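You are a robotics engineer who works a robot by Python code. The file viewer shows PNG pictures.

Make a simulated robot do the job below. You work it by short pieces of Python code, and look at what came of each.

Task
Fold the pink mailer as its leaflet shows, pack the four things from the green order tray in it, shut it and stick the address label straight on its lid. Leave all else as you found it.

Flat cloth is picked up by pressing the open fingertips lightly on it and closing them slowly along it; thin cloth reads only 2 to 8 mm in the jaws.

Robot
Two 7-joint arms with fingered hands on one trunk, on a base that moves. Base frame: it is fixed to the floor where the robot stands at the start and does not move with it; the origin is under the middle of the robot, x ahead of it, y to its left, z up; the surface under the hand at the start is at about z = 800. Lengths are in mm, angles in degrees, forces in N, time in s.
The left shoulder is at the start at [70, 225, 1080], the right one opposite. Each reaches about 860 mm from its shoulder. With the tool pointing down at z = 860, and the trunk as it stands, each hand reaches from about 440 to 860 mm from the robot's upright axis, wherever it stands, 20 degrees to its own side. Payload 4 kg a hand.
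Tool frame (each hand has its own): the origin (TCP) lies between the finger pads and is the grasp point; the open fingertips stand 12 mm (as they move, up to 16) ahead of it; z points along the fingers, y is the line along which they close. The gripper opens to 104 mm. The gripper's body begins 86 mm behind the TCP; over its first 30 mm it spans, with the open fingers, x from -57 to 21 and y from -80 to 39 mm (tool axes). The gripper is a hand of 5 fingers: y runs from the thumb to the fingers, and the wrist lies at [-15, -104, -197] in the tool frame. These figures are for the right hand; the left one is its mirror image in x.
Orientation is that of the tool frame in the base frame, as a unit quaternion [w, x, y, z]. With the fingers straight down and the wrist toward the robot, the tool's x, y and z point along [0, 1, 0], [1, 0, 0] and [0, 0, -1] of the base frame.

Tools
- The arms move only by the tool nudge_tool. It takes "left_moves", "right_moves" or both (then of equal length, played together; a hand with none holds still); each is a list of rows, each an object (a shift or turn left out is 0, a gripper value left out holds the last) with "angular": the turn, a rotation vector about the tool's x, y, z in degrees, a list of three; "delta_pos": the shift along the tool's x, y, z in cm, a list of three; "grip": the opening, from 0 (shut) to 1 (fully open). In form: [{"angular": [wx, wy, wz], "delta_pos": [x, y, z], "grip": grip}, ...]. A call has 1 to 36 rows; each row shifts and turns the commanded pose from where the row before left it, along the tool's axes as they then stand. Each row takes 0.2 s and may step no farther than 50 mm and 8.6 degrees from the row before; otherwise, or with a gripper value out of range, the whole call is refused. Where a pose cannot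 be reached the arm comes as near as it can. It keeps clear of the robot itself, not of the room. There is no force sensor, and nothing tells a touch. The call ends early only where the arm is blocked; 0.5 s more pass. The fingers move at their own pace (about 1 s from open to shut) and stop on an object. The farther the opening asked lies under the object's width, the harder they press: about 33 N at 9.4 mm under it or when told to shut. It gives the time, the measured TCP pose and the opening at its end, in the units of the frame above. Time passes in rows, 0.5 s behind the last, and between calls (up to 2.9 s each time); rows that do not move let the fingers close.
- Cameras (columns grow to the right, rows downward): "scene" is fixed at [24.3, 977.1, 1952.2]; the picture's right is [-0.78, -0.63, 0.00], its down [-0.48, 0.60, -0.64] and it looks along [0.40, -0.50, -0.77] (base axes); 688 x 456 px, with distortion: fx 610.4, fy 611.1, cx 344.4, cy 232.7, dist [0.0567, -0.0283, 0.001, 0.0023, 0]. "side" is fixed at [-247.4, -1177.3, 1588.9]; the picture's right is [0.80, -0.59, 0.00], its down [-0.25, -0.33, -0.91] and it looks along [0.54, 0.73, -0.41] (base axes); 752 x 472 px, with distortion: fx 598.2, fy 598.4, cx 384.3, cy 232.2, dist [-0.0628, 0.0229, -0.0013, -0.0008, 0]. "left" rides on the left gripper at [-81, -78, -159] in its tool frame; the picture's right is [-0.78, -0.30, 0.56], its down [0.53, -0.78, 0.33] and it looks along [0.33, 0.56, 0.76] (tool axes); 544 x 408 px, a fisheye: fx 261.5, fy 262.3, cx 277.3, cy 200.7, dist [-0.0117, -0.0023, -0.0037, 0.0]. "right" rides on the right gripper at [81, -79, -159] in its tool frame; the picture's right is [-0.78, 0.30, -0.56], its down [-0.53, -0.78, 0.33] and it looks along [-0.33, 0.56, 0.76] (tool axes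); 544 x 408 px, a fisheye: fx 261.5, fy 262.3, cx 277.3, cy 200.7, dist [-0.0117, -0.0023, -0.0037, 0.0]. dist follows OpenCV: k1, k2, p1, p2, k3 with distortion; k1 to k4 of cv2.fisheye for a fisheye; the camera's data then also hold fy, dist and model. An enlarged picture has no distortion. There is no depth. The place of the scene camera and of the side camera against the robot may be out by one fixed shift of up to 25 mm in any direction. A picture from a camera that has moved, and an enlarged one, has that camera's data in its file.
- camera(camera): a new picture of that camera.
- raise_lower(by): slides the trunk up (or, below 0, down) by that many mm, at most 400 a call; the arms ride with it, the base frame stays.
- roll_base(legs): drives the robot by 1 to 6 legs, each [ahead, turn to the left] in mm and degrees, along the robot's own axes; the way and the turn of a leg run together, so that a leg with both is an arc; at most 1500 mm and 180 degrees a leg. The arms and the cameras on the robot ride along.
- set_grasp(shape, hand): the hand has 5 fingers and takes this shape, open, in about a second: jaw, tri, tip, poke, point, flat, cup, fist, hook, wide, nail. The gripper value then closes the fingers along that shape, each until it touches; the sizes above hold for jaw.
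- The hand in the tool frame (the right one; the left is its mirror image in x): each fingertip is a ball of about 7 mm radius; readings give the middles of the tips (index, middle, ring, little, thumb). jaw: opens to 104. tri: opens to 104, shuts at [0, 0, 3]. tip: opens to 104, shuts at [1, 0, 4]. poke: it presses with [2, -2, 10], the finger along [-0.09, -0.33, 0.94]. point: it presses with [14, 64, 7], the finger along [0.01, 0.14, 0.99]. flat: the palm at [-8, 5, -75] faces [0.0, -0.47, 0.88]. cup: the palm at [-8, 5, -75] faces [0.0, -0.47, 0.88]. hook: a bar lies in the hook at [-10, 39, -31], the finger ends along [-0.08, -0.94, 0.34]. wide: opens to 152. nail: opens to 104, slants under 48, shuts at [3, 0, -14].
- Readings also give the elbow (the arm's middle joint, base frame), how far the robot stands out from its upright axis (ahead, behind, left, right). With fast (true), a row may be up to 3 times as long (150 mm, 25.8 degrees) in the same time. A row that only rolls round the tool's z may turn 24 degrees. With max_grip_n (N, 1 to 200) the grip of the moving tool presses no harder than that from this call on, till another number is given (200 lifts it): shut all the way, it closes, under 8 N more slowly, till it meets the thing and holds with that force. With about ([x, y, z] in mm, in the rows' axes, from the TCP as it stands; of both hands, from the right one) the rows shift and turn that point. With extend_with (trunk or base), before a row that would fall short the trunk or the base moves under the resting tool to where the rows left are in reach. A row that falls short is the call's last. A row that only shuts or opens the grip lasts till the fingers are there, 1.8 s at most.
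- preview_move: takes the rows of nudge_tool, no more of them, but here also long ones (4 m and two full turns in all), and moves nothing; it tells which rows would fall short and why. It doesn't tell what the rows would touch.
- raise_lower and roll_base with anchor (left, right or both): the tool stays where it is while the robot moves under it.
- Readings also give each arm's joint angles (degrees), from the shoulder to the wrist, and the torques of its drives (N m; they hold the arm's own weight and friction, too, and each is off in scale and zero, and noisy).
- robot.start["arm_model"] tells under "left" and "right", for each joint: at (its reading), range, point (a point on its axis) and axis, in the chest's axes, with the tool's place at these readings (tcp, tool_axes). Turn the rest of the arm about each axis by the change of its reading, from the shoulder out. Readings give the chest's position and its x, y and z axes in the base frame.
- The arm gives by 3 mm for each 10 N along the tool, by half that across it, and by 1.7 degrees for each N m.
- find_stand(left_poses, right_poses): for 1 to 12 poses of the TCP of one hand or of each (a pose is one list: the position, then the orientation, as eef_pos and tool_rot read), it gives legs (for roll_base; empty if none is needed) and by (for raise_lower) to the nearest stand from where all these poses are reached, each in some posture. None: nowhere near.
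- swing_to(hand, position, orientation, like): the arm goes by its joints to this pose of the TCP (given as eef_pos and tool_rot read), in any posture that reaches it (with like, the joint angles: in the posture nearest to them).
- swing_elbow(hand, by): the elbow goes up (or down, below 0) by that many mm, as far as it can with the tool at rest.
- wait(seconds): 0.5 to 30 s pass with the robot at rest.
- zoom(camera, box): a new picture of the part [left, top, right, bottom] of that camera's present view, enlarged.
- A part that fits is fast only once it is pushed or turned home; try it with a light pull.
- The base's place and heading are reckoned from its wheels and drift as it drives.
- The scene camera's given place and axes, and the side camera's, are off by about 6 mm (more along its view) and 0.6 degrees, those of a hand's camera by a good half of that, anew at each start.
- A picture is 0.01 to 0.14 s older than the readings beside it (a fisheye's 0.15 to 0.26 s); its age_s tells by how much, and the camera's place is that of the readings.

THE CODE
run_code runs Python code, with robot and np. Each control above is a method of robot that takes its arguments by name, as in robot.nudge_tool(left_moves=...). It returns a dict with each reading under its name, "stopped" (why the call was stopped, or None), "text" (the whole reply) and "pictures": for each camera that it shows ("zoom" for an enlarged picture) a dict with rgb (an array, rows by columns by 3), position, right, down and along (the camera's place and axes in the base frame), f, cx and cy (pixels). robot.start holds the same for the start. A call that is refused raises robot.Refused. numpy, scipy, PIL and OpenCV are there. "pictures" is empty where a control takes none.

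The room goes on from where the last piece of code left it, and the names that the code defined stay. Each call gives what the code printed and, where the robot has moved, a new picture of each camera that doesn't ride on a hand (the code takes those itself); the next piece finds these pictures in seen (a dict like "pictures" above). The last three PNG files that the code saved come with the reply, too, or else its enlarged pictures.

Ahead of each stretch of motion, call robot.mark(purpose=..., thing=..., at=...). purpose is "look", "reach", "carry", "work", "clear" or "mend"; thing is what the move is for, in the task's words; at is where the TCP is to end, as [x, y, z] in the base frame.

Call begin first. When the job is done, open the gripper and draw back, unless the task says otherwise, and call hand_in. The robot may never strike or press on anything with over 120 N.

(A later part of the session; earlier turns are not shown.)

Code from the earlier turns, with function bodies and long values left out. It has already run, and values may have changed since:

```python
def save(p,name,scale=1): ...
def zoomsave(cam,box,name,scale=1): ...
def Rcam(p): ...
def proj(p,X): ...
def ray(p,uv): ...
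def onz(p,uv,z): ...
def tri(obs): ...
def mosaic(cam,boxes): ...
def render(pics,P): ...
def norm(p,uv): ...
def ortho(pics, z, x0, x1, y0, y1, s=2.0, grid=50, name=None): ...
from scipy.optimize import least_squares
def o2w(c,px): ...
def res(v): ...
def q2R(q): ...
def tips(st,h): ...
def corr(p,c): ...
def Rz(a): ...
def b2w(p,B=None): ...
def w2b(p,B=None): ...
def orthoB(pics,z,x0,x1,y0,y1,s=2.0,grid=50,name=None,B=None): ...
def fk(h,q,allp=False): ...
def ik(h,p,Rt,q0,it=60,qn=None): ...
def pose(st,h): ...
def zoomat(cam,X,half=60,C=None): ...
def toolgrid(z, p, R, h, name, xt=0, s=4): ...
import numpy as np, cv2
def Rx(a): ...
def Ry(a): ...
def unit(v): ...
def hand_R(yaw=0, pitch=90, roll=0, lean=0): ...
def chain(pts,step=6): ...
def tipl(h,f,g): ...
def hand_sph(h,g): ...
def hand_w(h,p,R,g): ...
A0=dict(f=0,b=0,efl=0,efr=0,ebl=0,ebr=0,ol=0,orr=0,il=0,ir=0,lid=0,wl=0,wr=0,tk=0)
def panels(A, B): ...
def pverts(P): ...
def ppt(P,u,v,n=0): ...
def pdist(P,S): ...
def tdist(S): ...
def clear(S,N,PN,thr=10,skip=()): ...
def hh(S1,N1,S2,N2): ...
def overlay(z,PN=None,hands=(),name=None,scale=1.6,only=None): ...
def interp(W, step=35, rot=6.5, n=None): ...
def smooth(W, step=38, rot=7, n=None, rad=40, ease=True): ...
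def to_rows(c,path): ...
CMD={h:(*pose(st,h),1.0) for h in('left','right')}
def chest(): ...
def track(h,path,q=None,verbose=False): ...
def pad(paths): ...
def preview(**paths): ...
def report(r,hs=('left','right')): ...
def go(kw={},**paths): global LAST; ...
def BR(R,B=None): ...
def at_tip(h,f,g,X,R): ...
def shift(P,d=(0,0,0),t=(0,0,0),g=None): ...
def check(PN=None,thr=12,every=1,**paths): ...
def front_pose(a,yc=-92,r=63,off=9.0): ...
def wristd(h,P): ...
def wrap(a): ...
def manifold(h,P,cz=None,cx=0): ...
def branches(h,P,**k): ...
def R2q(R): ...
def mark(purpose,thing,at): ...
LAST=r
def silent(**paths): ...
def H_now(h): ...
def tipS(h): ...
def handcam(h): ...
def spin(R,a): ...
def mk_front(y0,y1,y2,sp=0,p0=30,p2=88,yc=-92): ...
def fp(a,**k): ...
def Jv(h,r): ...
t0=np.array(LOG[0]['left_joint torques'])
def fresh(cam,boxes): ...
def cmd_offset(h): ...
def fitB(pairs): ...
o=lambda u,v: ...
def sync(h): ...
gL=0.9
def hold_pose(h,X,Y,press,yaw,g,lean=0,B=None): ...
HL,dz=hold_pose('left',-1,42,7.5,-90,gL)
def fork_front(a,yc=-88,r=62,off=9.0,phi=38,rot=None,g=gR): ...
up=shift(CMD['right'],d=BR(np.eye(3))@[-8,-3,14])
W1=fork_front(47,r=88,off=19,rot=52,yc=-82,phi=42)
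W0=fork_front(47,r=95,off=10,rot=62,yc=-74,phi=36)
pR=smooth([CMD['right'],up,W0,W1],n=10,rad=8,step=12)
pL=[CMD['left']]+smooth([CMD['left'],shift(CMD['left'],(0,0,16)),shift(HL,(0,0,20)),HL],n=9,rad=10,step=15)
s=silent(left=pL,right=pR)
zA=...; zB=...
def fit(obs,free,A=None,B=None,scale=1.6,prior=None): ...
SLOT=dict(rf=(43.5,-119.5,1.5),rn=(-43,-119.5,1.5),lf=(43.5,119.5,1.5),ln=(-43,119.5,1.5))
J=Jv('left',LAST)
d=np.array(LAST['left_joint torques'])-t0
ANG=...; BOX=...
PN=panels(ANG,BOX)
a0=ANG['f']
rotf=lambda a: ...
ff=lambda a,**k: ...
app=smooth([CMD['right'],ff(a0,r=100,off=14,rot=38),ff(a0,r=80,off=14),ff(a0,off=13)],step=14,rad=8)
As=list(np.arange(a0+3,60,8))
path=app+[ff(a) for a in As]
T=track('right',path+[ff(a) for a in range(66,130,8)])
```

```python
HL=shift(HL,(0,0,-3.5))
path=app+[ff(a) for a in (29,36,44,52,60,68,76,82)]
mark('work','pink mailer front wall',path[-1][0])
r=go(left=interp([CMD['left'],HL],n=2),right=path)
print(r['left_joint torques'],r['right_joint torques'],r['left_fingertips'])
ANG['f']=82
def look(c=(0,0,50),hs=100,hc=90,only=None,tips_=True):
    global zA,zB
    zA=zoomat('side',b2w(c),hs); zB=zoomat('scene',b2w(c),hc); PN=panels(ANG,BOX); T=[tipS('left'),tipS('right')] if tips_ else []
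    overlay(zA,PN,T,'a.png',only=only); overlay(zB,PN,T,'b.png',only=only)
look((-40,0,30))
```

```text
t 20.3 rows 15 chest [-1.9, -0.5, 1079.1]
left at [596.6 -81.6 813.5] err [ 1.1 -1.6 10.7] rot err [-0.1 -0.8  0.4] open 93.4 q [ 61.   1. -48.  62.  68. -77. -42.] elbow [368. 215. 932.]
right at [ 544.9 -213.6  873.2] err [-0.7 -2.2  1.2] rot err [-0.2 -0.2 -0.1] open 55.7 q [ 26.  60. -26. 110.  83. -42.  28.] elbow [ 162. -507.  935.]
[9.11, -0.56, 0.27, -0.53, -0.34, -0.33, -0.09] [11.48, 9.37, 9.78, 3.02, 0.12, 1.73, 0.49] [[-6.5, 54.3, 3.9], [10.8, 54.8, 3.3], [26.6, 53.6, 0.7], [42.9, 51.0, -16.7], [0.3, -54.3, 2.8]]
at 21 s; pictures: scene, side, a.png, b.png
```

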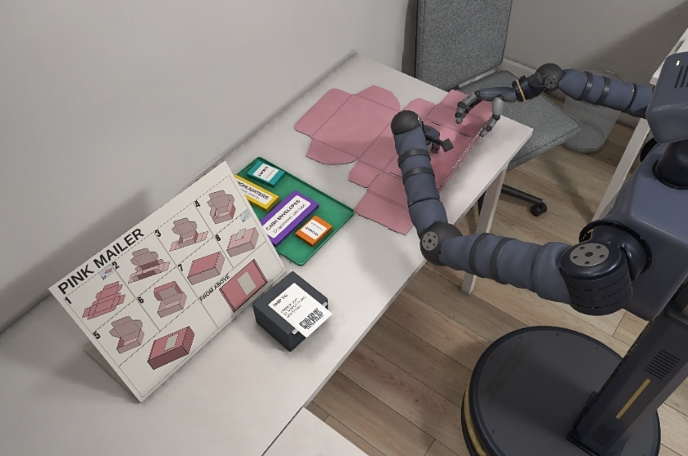

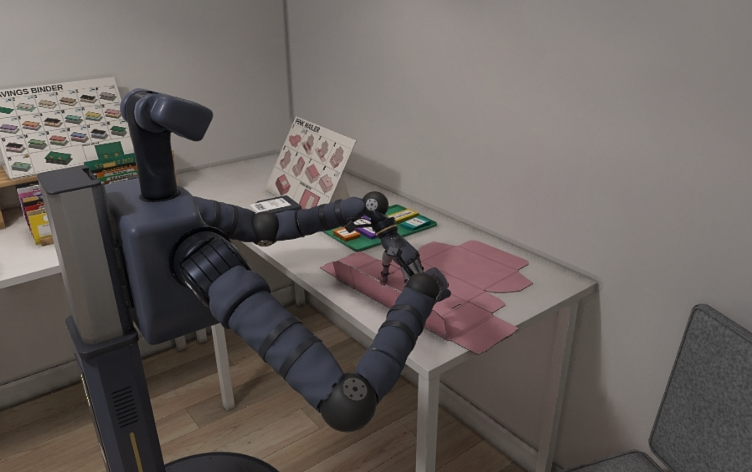

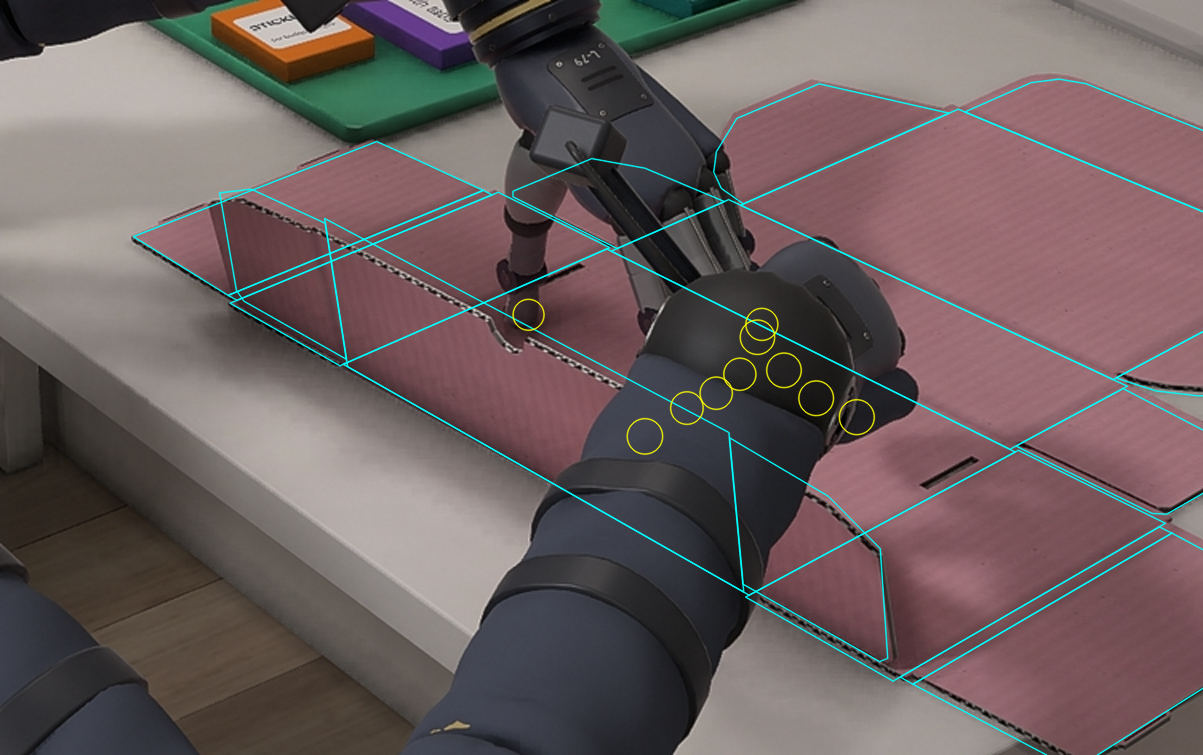

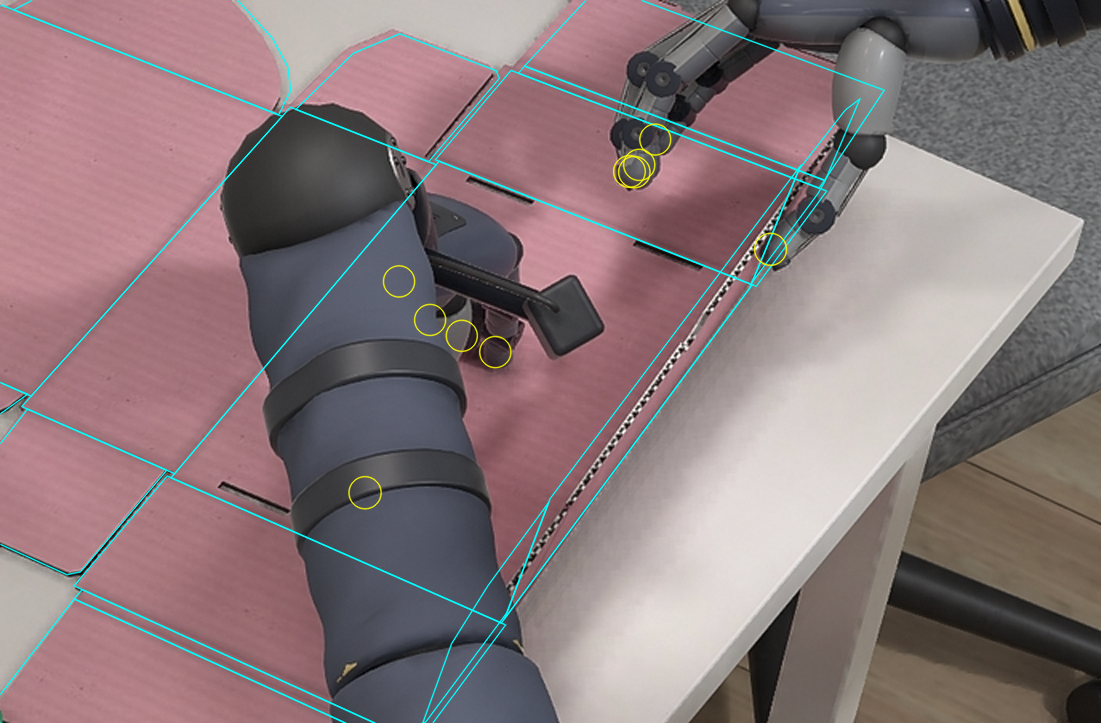

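```python
path=[ff(a) for a in (90,98,106,112,116)]
mark('work','pink mailer front wall',path[-1][0])
r=go(right=path)
print(r['left_joint torques'],r['right_joint torques'])
ANG['f']=112
look((-40,0,30))
L1=corr(handcam('left'),'left') ; overlay(handcam('left'),panels(ANG,BOX),[],'c.png',scale=2.2)
```

```text
t 21.9 rows 5 chest [-1.9, -0.1, 1079.1]
left at [596.7 -81.6 813.9] err [ 1.2 -1.6 11.1] rot err [-0.6 -0.8  0.4] open 94.7 q [ 61.   2. -47.  62.  68. -77. -42.] elbow [366. 220. 933.]
right at [ 582.6 -209.1  862.3] err [-0.4 -1.7  3. ] rot err [-0.2 -0.2  0. ] open 55.7 q [ 44.  50. -35.  93.  84. -64.  34.] elbow [ 234. -468.  929.]
[8.87, 0.45, 0.36, -0.74, -0.61, -0.54, -0.08] [13.5, 7.47, 8.37, 2.57, -0.12, 1.08, 0.39]
at 22 s; pictures: scene, side, a.png, b.png, c.png
```

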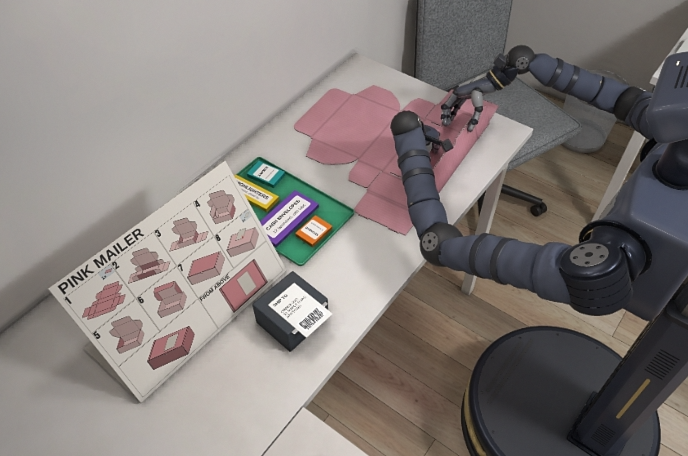

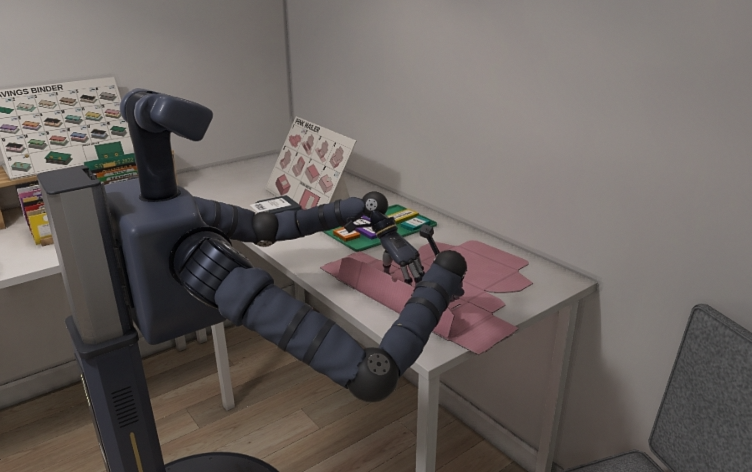

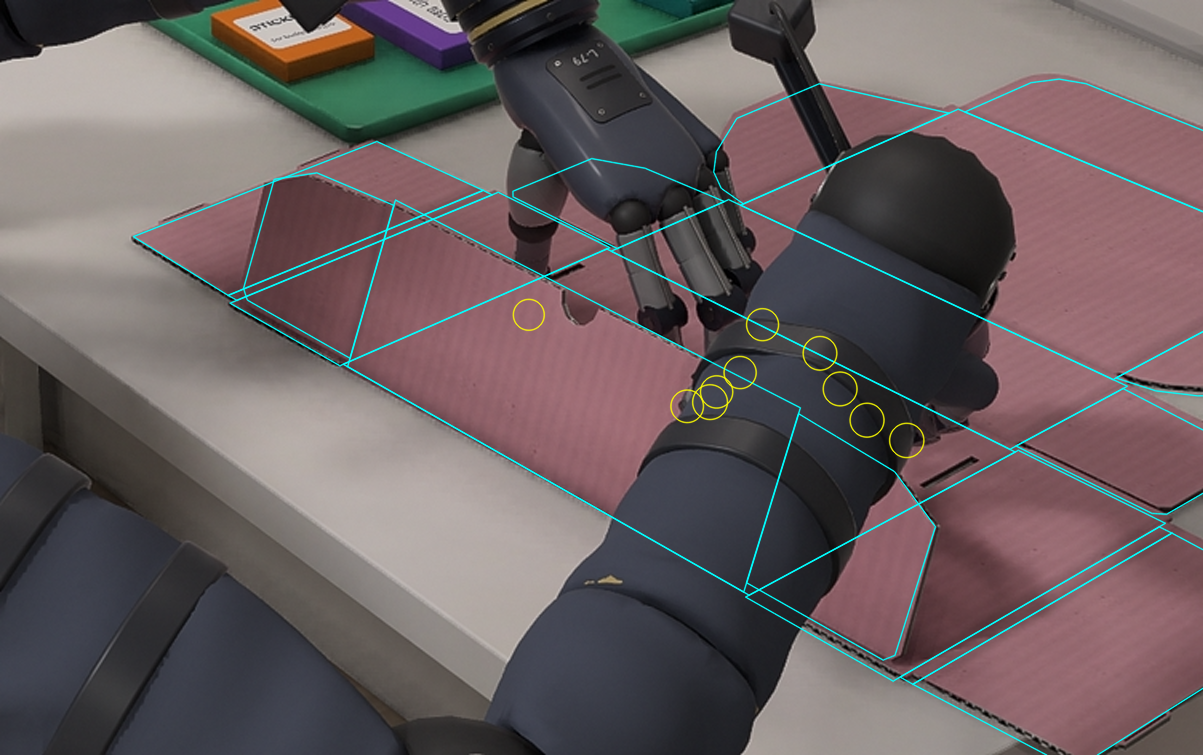

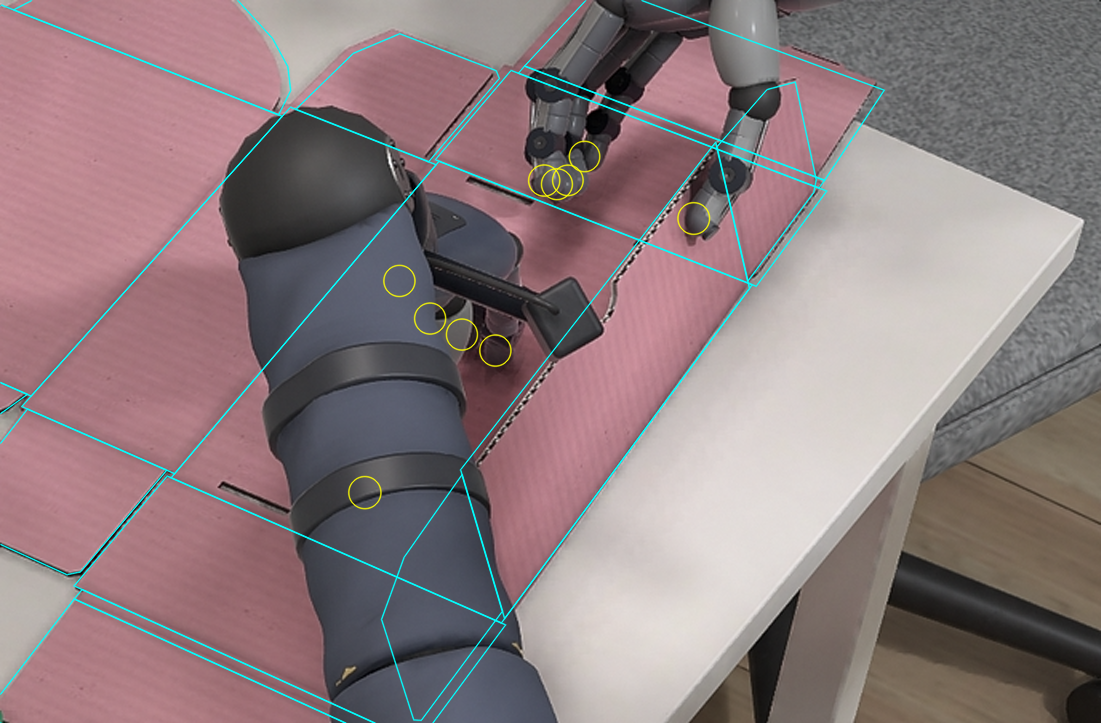

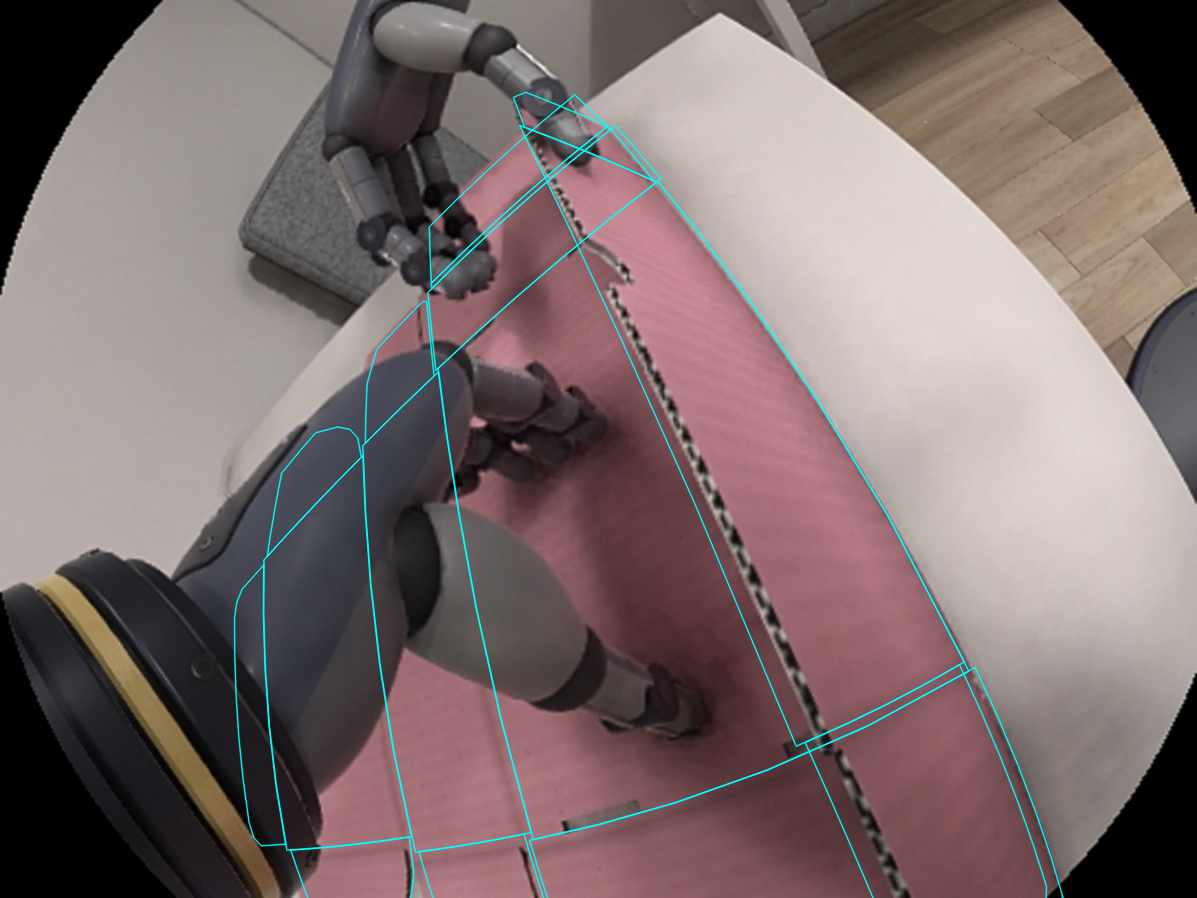

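```python
path=[ff(a) for a in (108,98,88,79,73)]
mark('clear','pink mailer front wall',path[-1][0])
r=go(right=path)
print(r['left_joint torques'],r['right_joint torques'])
ANG['f']=80
look((-40,0,30))
overlay(handcam('left'),panels(ANG,BOX),[],'c.png',scale=2.2);
```

```text
t 24.2 rows 5 chest [-1.5, -0.5, 1079.0]
left at [597.1 -82.4 812.7] err [ 1.6 -2.4  9.9] rot err [-0.3 -0.8  0.4] open 93.3 q [ 61.   2. -48.  62.  68. -77. -42.] elbow [366. 220. 933.]
right at [ 533.1 -211.3  873.4] err [-2.   1.3  0.5] rot err [-0.1 -0.   0.3] open 56.8 q [ 18.  62. -22. 113.  83. -33.  24.] elbow [ 141. -514.  932.]
[8.31, 0.9, 0.48, -0.53, -0.56, -0.59, -0.13] [9.2, 10.77, 8.92, 3.1, 0.36, 1.21, 0.43]
at 24 s; pictures: scene, side, a.png, b.png, c.png
```

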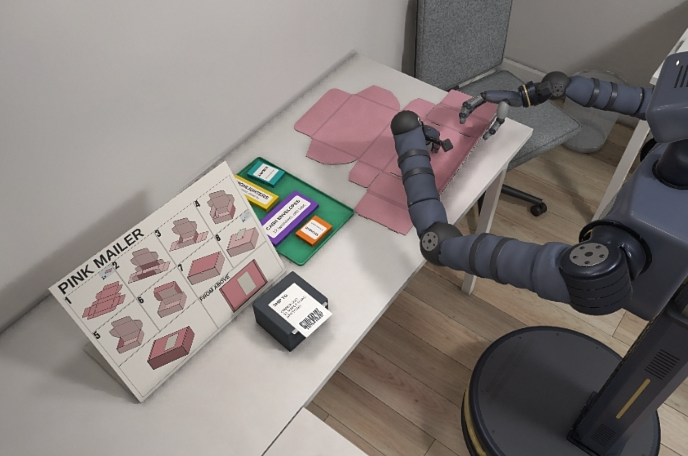

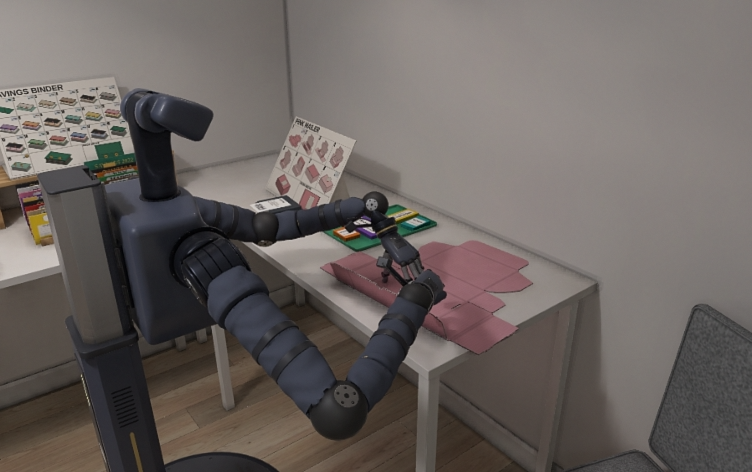

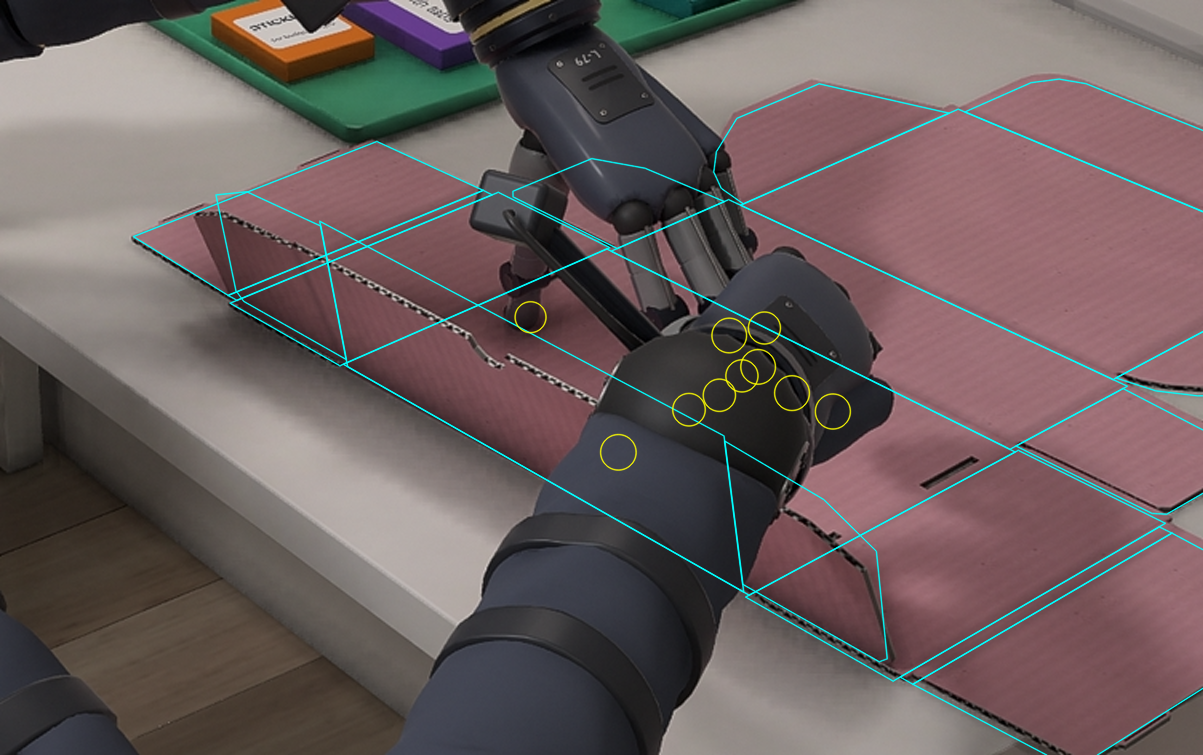

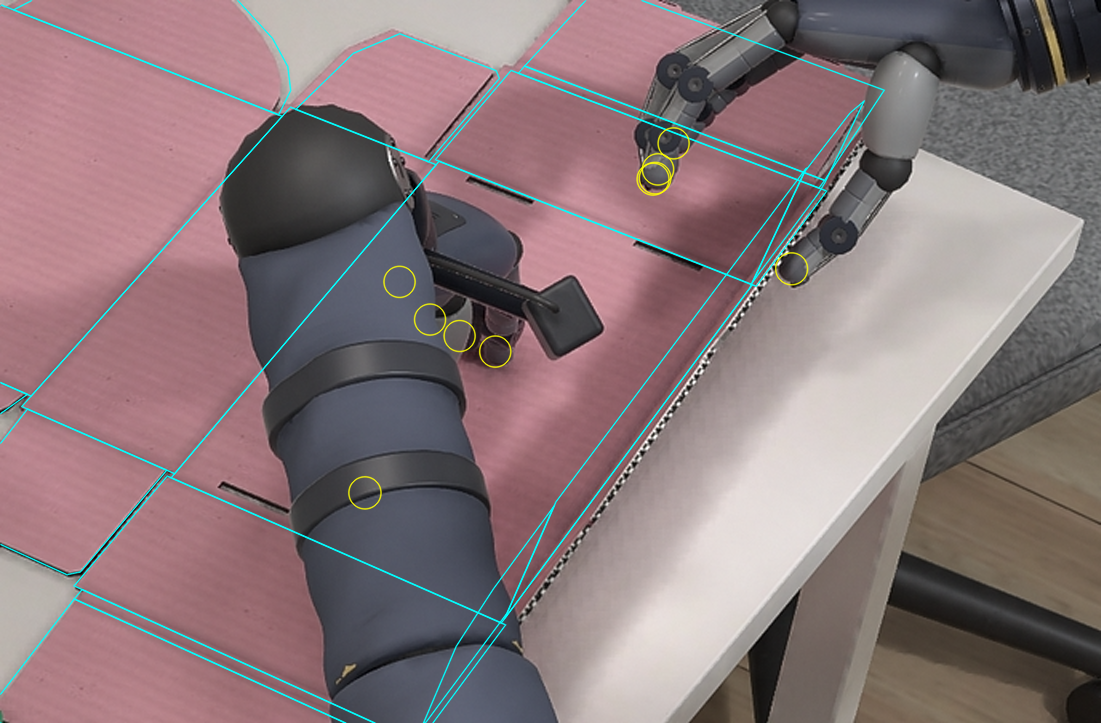

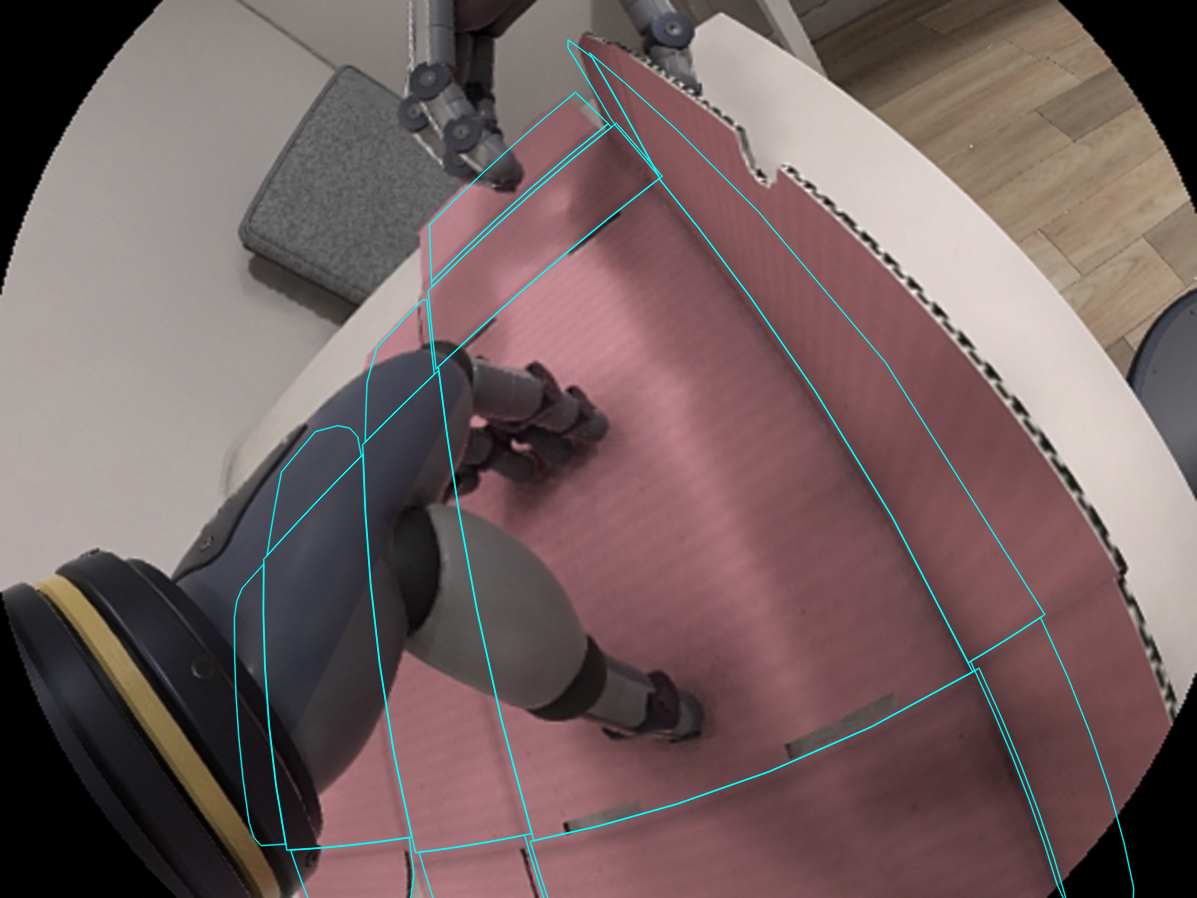

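```python
def hzoom(h,X,half=45):
    base=handcam(h); c=proj(base,X)[0]; hh_=half*.75
    x0=int(np.clip(c[0]-half,0,544-2*half)); y0=int(np.clip(c[1]-hh_,0,408-2*hh_))
    return robot.zoom(camera=h,box=[x0,y0,int(x0+2*half),int(y0+2*hh_)])['pictures']['zoom']
T=tips(LAST,'right')[4]
z1=hzoom('right',T,60); z2=zoomat('scene',T,40)
save(z1,'a.png',2); save(z2,'b.png',1.6)
Lp=handcam('left'); Lp['scale']=2.2
ANG,_=fit([(Lp,'f',(122.5,78.5),(1121,574)),(zA,'efl',(-61,77.5),(194,215)),(zA,'efr',(61,77.5),(864,568))],['f'])
print(pdist(panels(ANG,BOX)['f'],tipS('right')))
```

```text
{'f': 69.2} res [2.4 3.2 3.3]
[56.55 56.23 57.74 59.48 -1.55]
at 24 s; pictures: a.png, b.png
```

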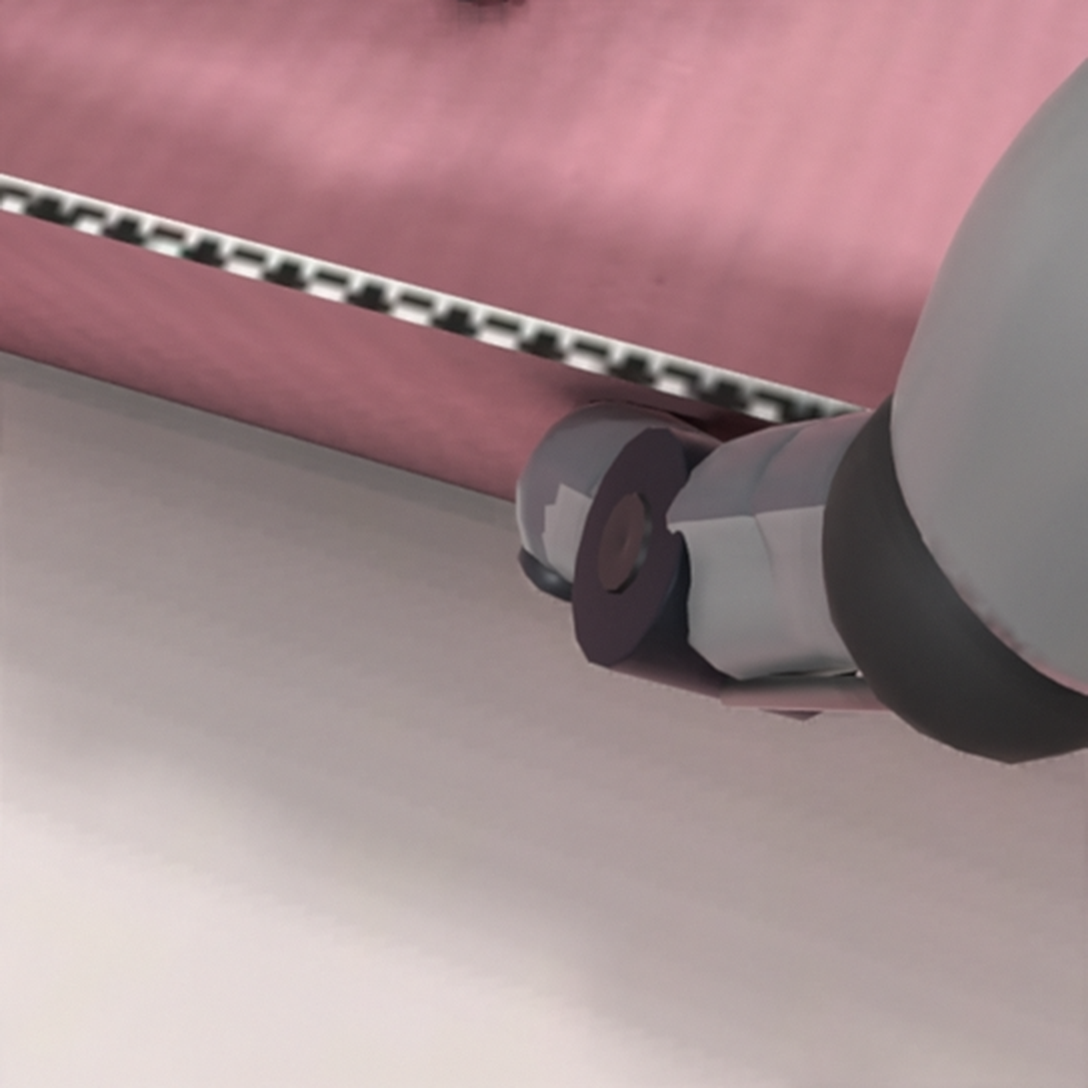

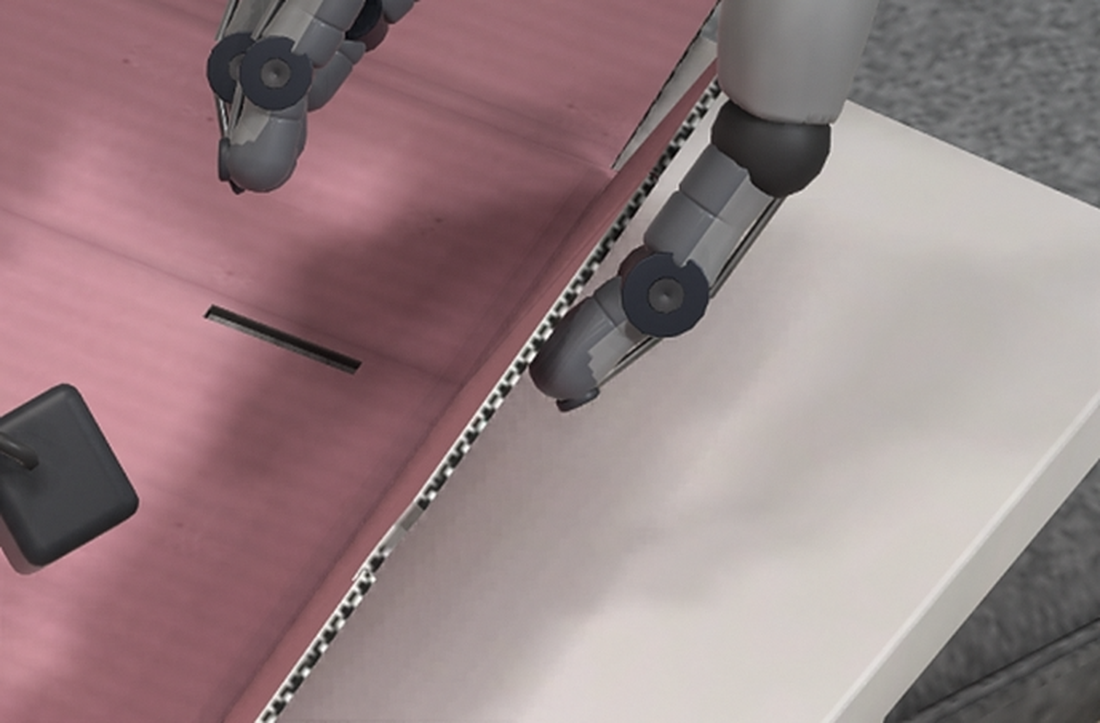

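```python
path=[ff(a) for a in (66,58,51,47)]
mark('clear','pink mailer front wall',path[-1][0])
r=go(right=path)
ANG['f']=55
look((-40,0,30))
Lp=handcam('left'); Lp['scale']=2.2; overlay(Lp,panels(ANG,BOX),[],'c.png',scale=2.2);
```

```text
t 25.5 rows 4 chest [-1.5, -0.4, 1079.1]
left at [596.8 -82.1 812.6] err [ 1.3 -2.1  9.8] rot err [-0.3 -0.8  0.3] open 91.2 q [ 61.   1. -48.  62.  68. -77. -42.] elbow [367. 218. 932.]
right at [ 504.4 -214.8  866.8] err [-1.7  0.9  0.1] rot err [-0.1  0.  -0. ] open 57.8 q [ -5.  57.  -7. 118. 103. -16. -15.] elbow [  73. -500.  899.]
at 26 s; pictures: scene, side, a.png, b.png, c.png
```

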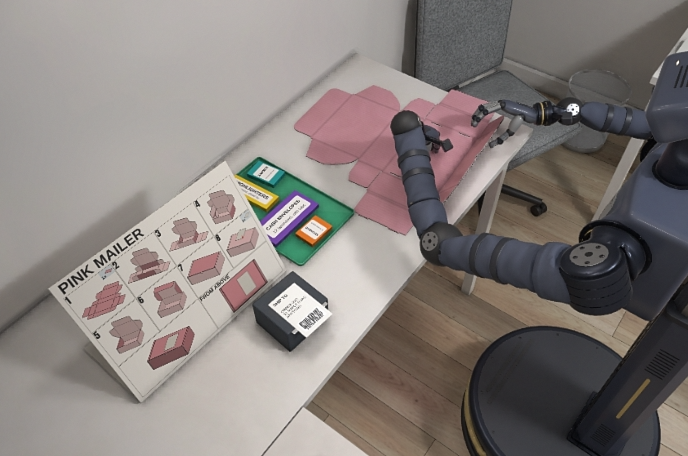

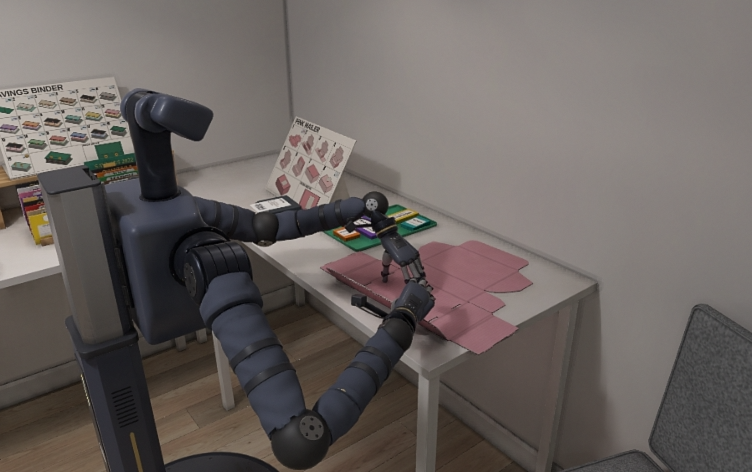

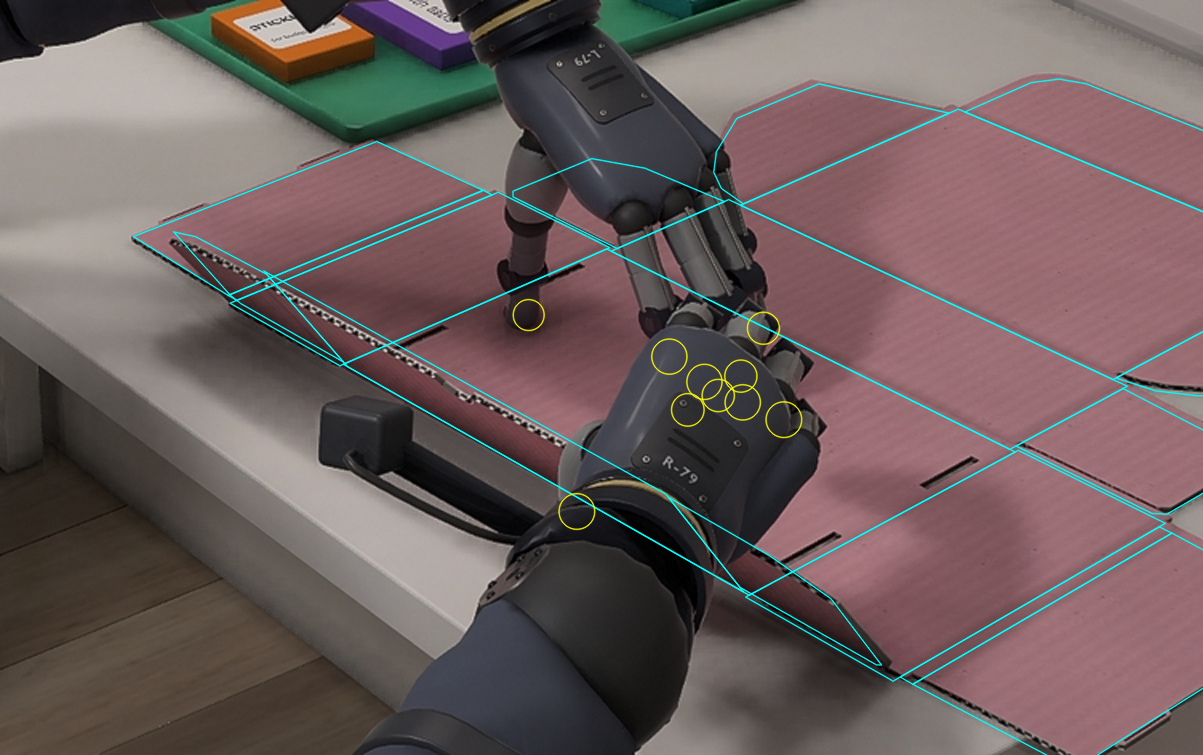

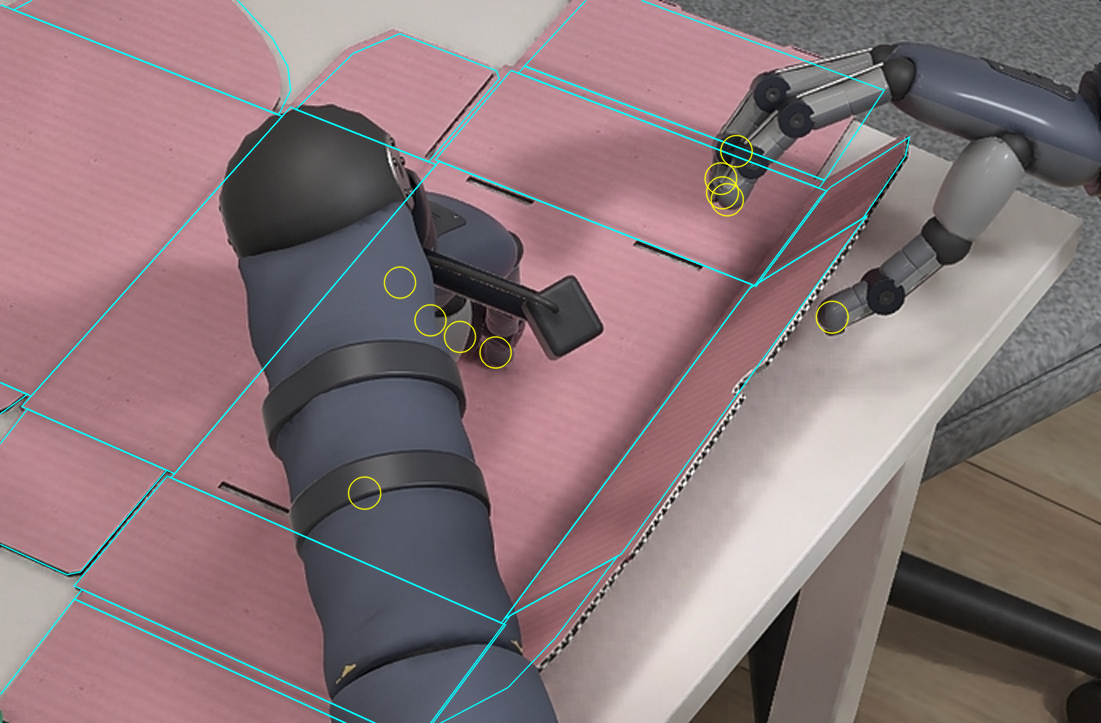

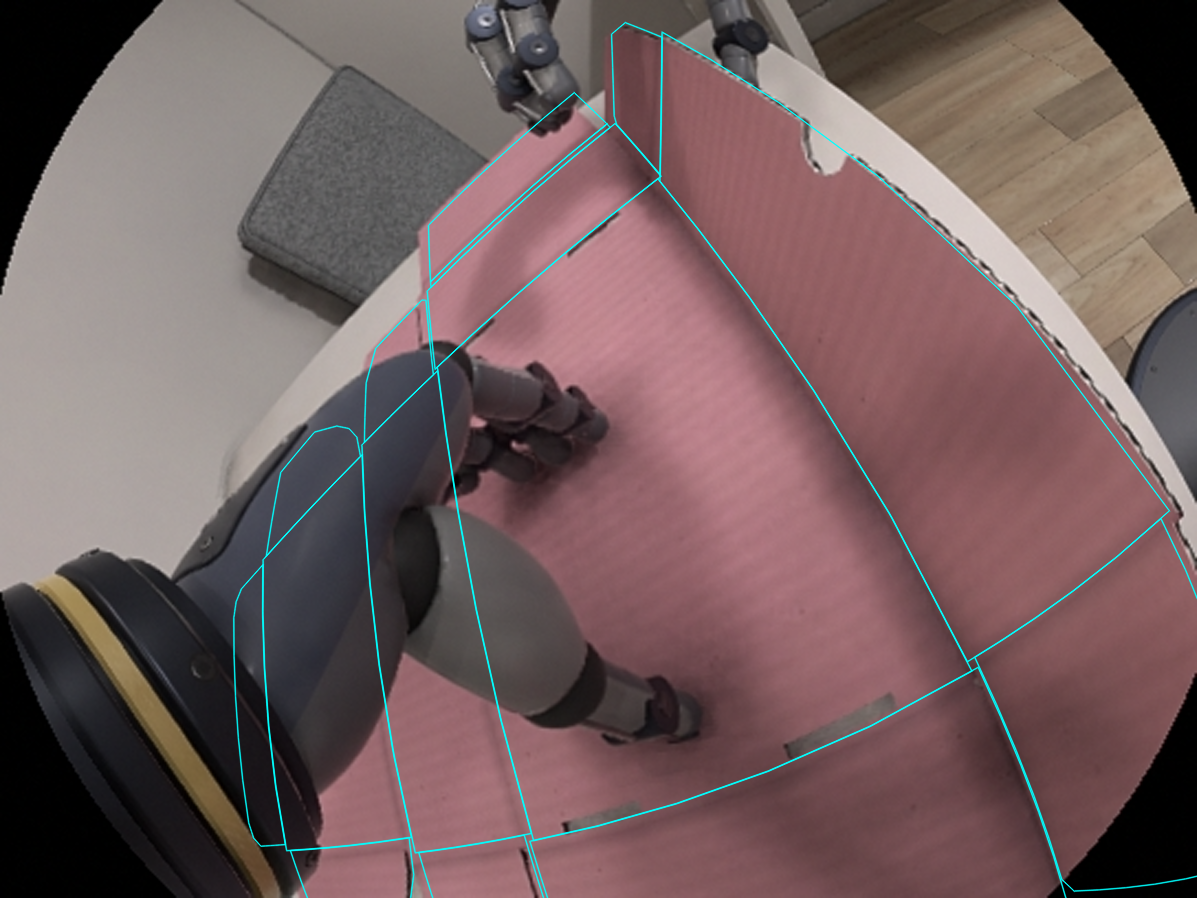

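```python
Lp['scale']=2.2
ANG,_=fit([(Lp,'f',(122.5,78.5),(1180,514)),(zA,'efl',(-61,77.5),(171,241)),(zA,'efr',(61,77.5),(836,603))],['f'])
ZF=803.4
HL,dz=hold_pose('left',24,42,10,-90,gL)
SL,NL=hand_w('left',*shift(HL,(0,0,10)))
def ff(a,**k):
    return fork_front(a,**{**dict(yc=np.interp(a,[60,150],[-82,-74]),phi=np.interp(a,[70,165],[42,12]),r=62,off=np.interp(a,[0,180],[7.5,7.5]),rot=np.interp(a,[20,50,90,125,175],[31,55,82,86,74])),**k})
As=[52,61,70,79,88,97,106,115,124,133,142,151,160,168,175]
path=[ff(a) for a in As]; T=track('right',path)
for a,P,t in zip(As,path,T):
    S,N=hand_w('right',*P); pn=panels(dict(f=a),BOX); print(a,clear(S,N,pn,14),hh(S,N,SL,NL),clear(SL,NL,pn,20,skip=('base','table')),t[0].round())
print(silent(right=path))
```

```text
{'f': 53.1} res [2.1 2.8 3.3]
52 ['f:th -3', 'efr:th 10'] 103(ixT-ix) [] [  1.  63. -14. 117.  97. -14.  -3.]
61 ['f:th -2', 'efr:th 10'] 95(ixT-ix) [] [ 11.  67. -23. 116.  88. -17.  14.]
70 ['f:thT -1', 'efr:th 11'] 86(ixT-ix) [] [ 18.  65. -26. 114.  84. -25.  22.]
79 ['f:thT -2', 'efr:th 14'] 77(ixT-md) [] [ 26.  63. -29. 113.  78. -35.  31.]
88 ['f:thT -1'] 67(ixT-md) [] [ 33.  60. -32. 110.  75. -46.  36.]
97 ['f:thT -1'] 59(ixT-md) [] [ 38.  57. -34. 108.  72. -51.  37.]
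106 ['f:thT -2'] 52(ixT-md) [] [ 41.  55. -36. 107.  69. -55.  38.]
115 ['f:thT -1'] 46(ixT-md) [] [ 44.  53. -38. 105.  66. -58.  39.]
124 ['f:thT -2'] 41(ixT-md) [] [ 47.  51. -40. 103.  64. -61.  39.]
133 ['f:thT -2'] 38(ixT-md) [] [ 47.  50. -42. 103.  60. -60.  40.]
142 ['f:thT -2'] 37(ixT-md) [] [ 48.  49. -43. 104.  55. -59.  40.]
151 ['f:thT -1'] 36(ixT-md) [] [ 47.  48. -44. 104.  50. -59.  42.]
160 ['f:thT -2'] 36(ixT-md) ['f:ix 18'] [ 47.  48. -46. 105.  45. -58.  43.]
168 ['base:thT 11', 'f:thT -1'] 37(ixT-md) ['f:ixT 16'] [ 46.  47. -46. 105.  40. -57.  44.]
175 ['base:thT 4', 'f:thT -1', 'table:thT 7'] 37(ixT-md) ['f:ixT 15'] [ 44.  48. -46. 105.  38. -54.  45.]
every row is in reach
at 26 s; pictures: scene, side
```

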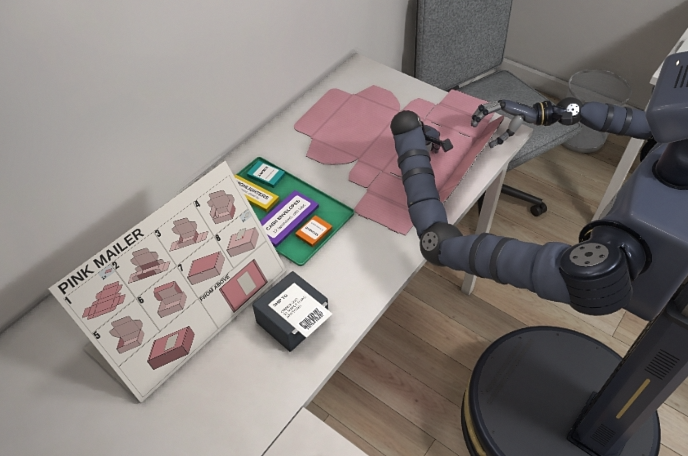

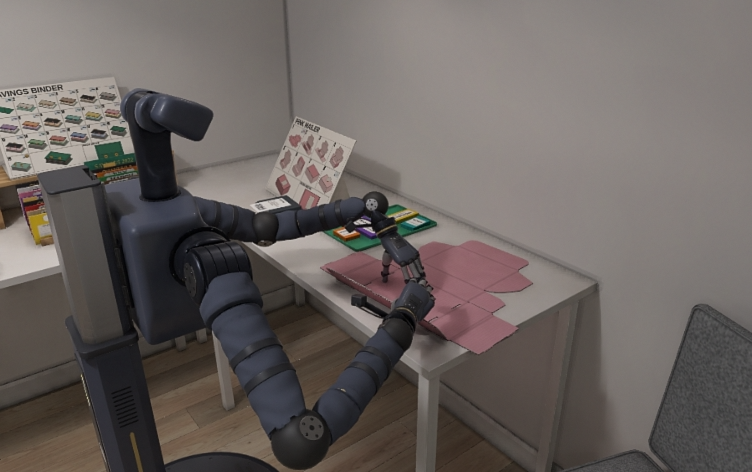

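```python
pL=smooth([CMD['left'],shift(CMD['left'],(0,0,19)),shift(HL,(0,0,19)),HL],n=7,rad=8,step=15)
mark('reach','pink mailer floor held down',HL[0])
r=go(left=pL)
path=[ff(a) for a in (54,63,72,81,90,100,110,120,130,138,143)]
mark('work','pink mailer front wall',path[-1][0])
r=go(right=path)
print(r['left_joint torques'],r['right_joint torques'])
ANG['f']=142
look((-40,0,30))
Lp=handcam('left'); Lp['scale']=2.2; overlay(Lp,panels(ANG,BOX),[],'c.png',scale=2.2);
```

```text
t 27.2 rows 7 chest [-2.0, -0.2, 1079.3]
left at [622.7 -79.5 812.3] err [ 0.9 -1.7  8.8] rot err [-0.4 -0.4 -0. ] open 91.2 q [ 64.  -1. -46.  52.  69. -76. -47.] elbow [374. 204. 949.]
right at [ 504.3 -215.8  866.9] err [-1.8 -0.1  0.2] rot err [-0.1  0.2  0. ] open 57.8 q [ -5.  57.  -7. 118. 102. -16. -15.] elbow [  73. -503.  898.]
t 29.8 rows 11 chest [-3.6, -1.0, 1082.7]
left at [622.7 -79.4 812.2] err [ 0.9 -1.6  8.7] rot err [-0.2 -0.6  0.2] open 94.3 q [ 64.  -1. -46.  52.  69. -76. -47.] elbow [373. 202. 952.]
right at [ 605.7 -197.   857.3] err [-1.6 -0.4  3.5] rot err [0.  0.4 0.1] open 56.8 q [ 47.  48. -42. 104.  55. -60.  40.] elbow [ 247. -465.  937.]
[10.84, -0.61, 0.73, -0.18, -0.64, 0.19, -0.12] [12.99, 4.97, 8.12, 2.63, -0.57, 1.29, 0.55]
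at 30 s; pictures: scene, side, a.png, b.png, c.png
```

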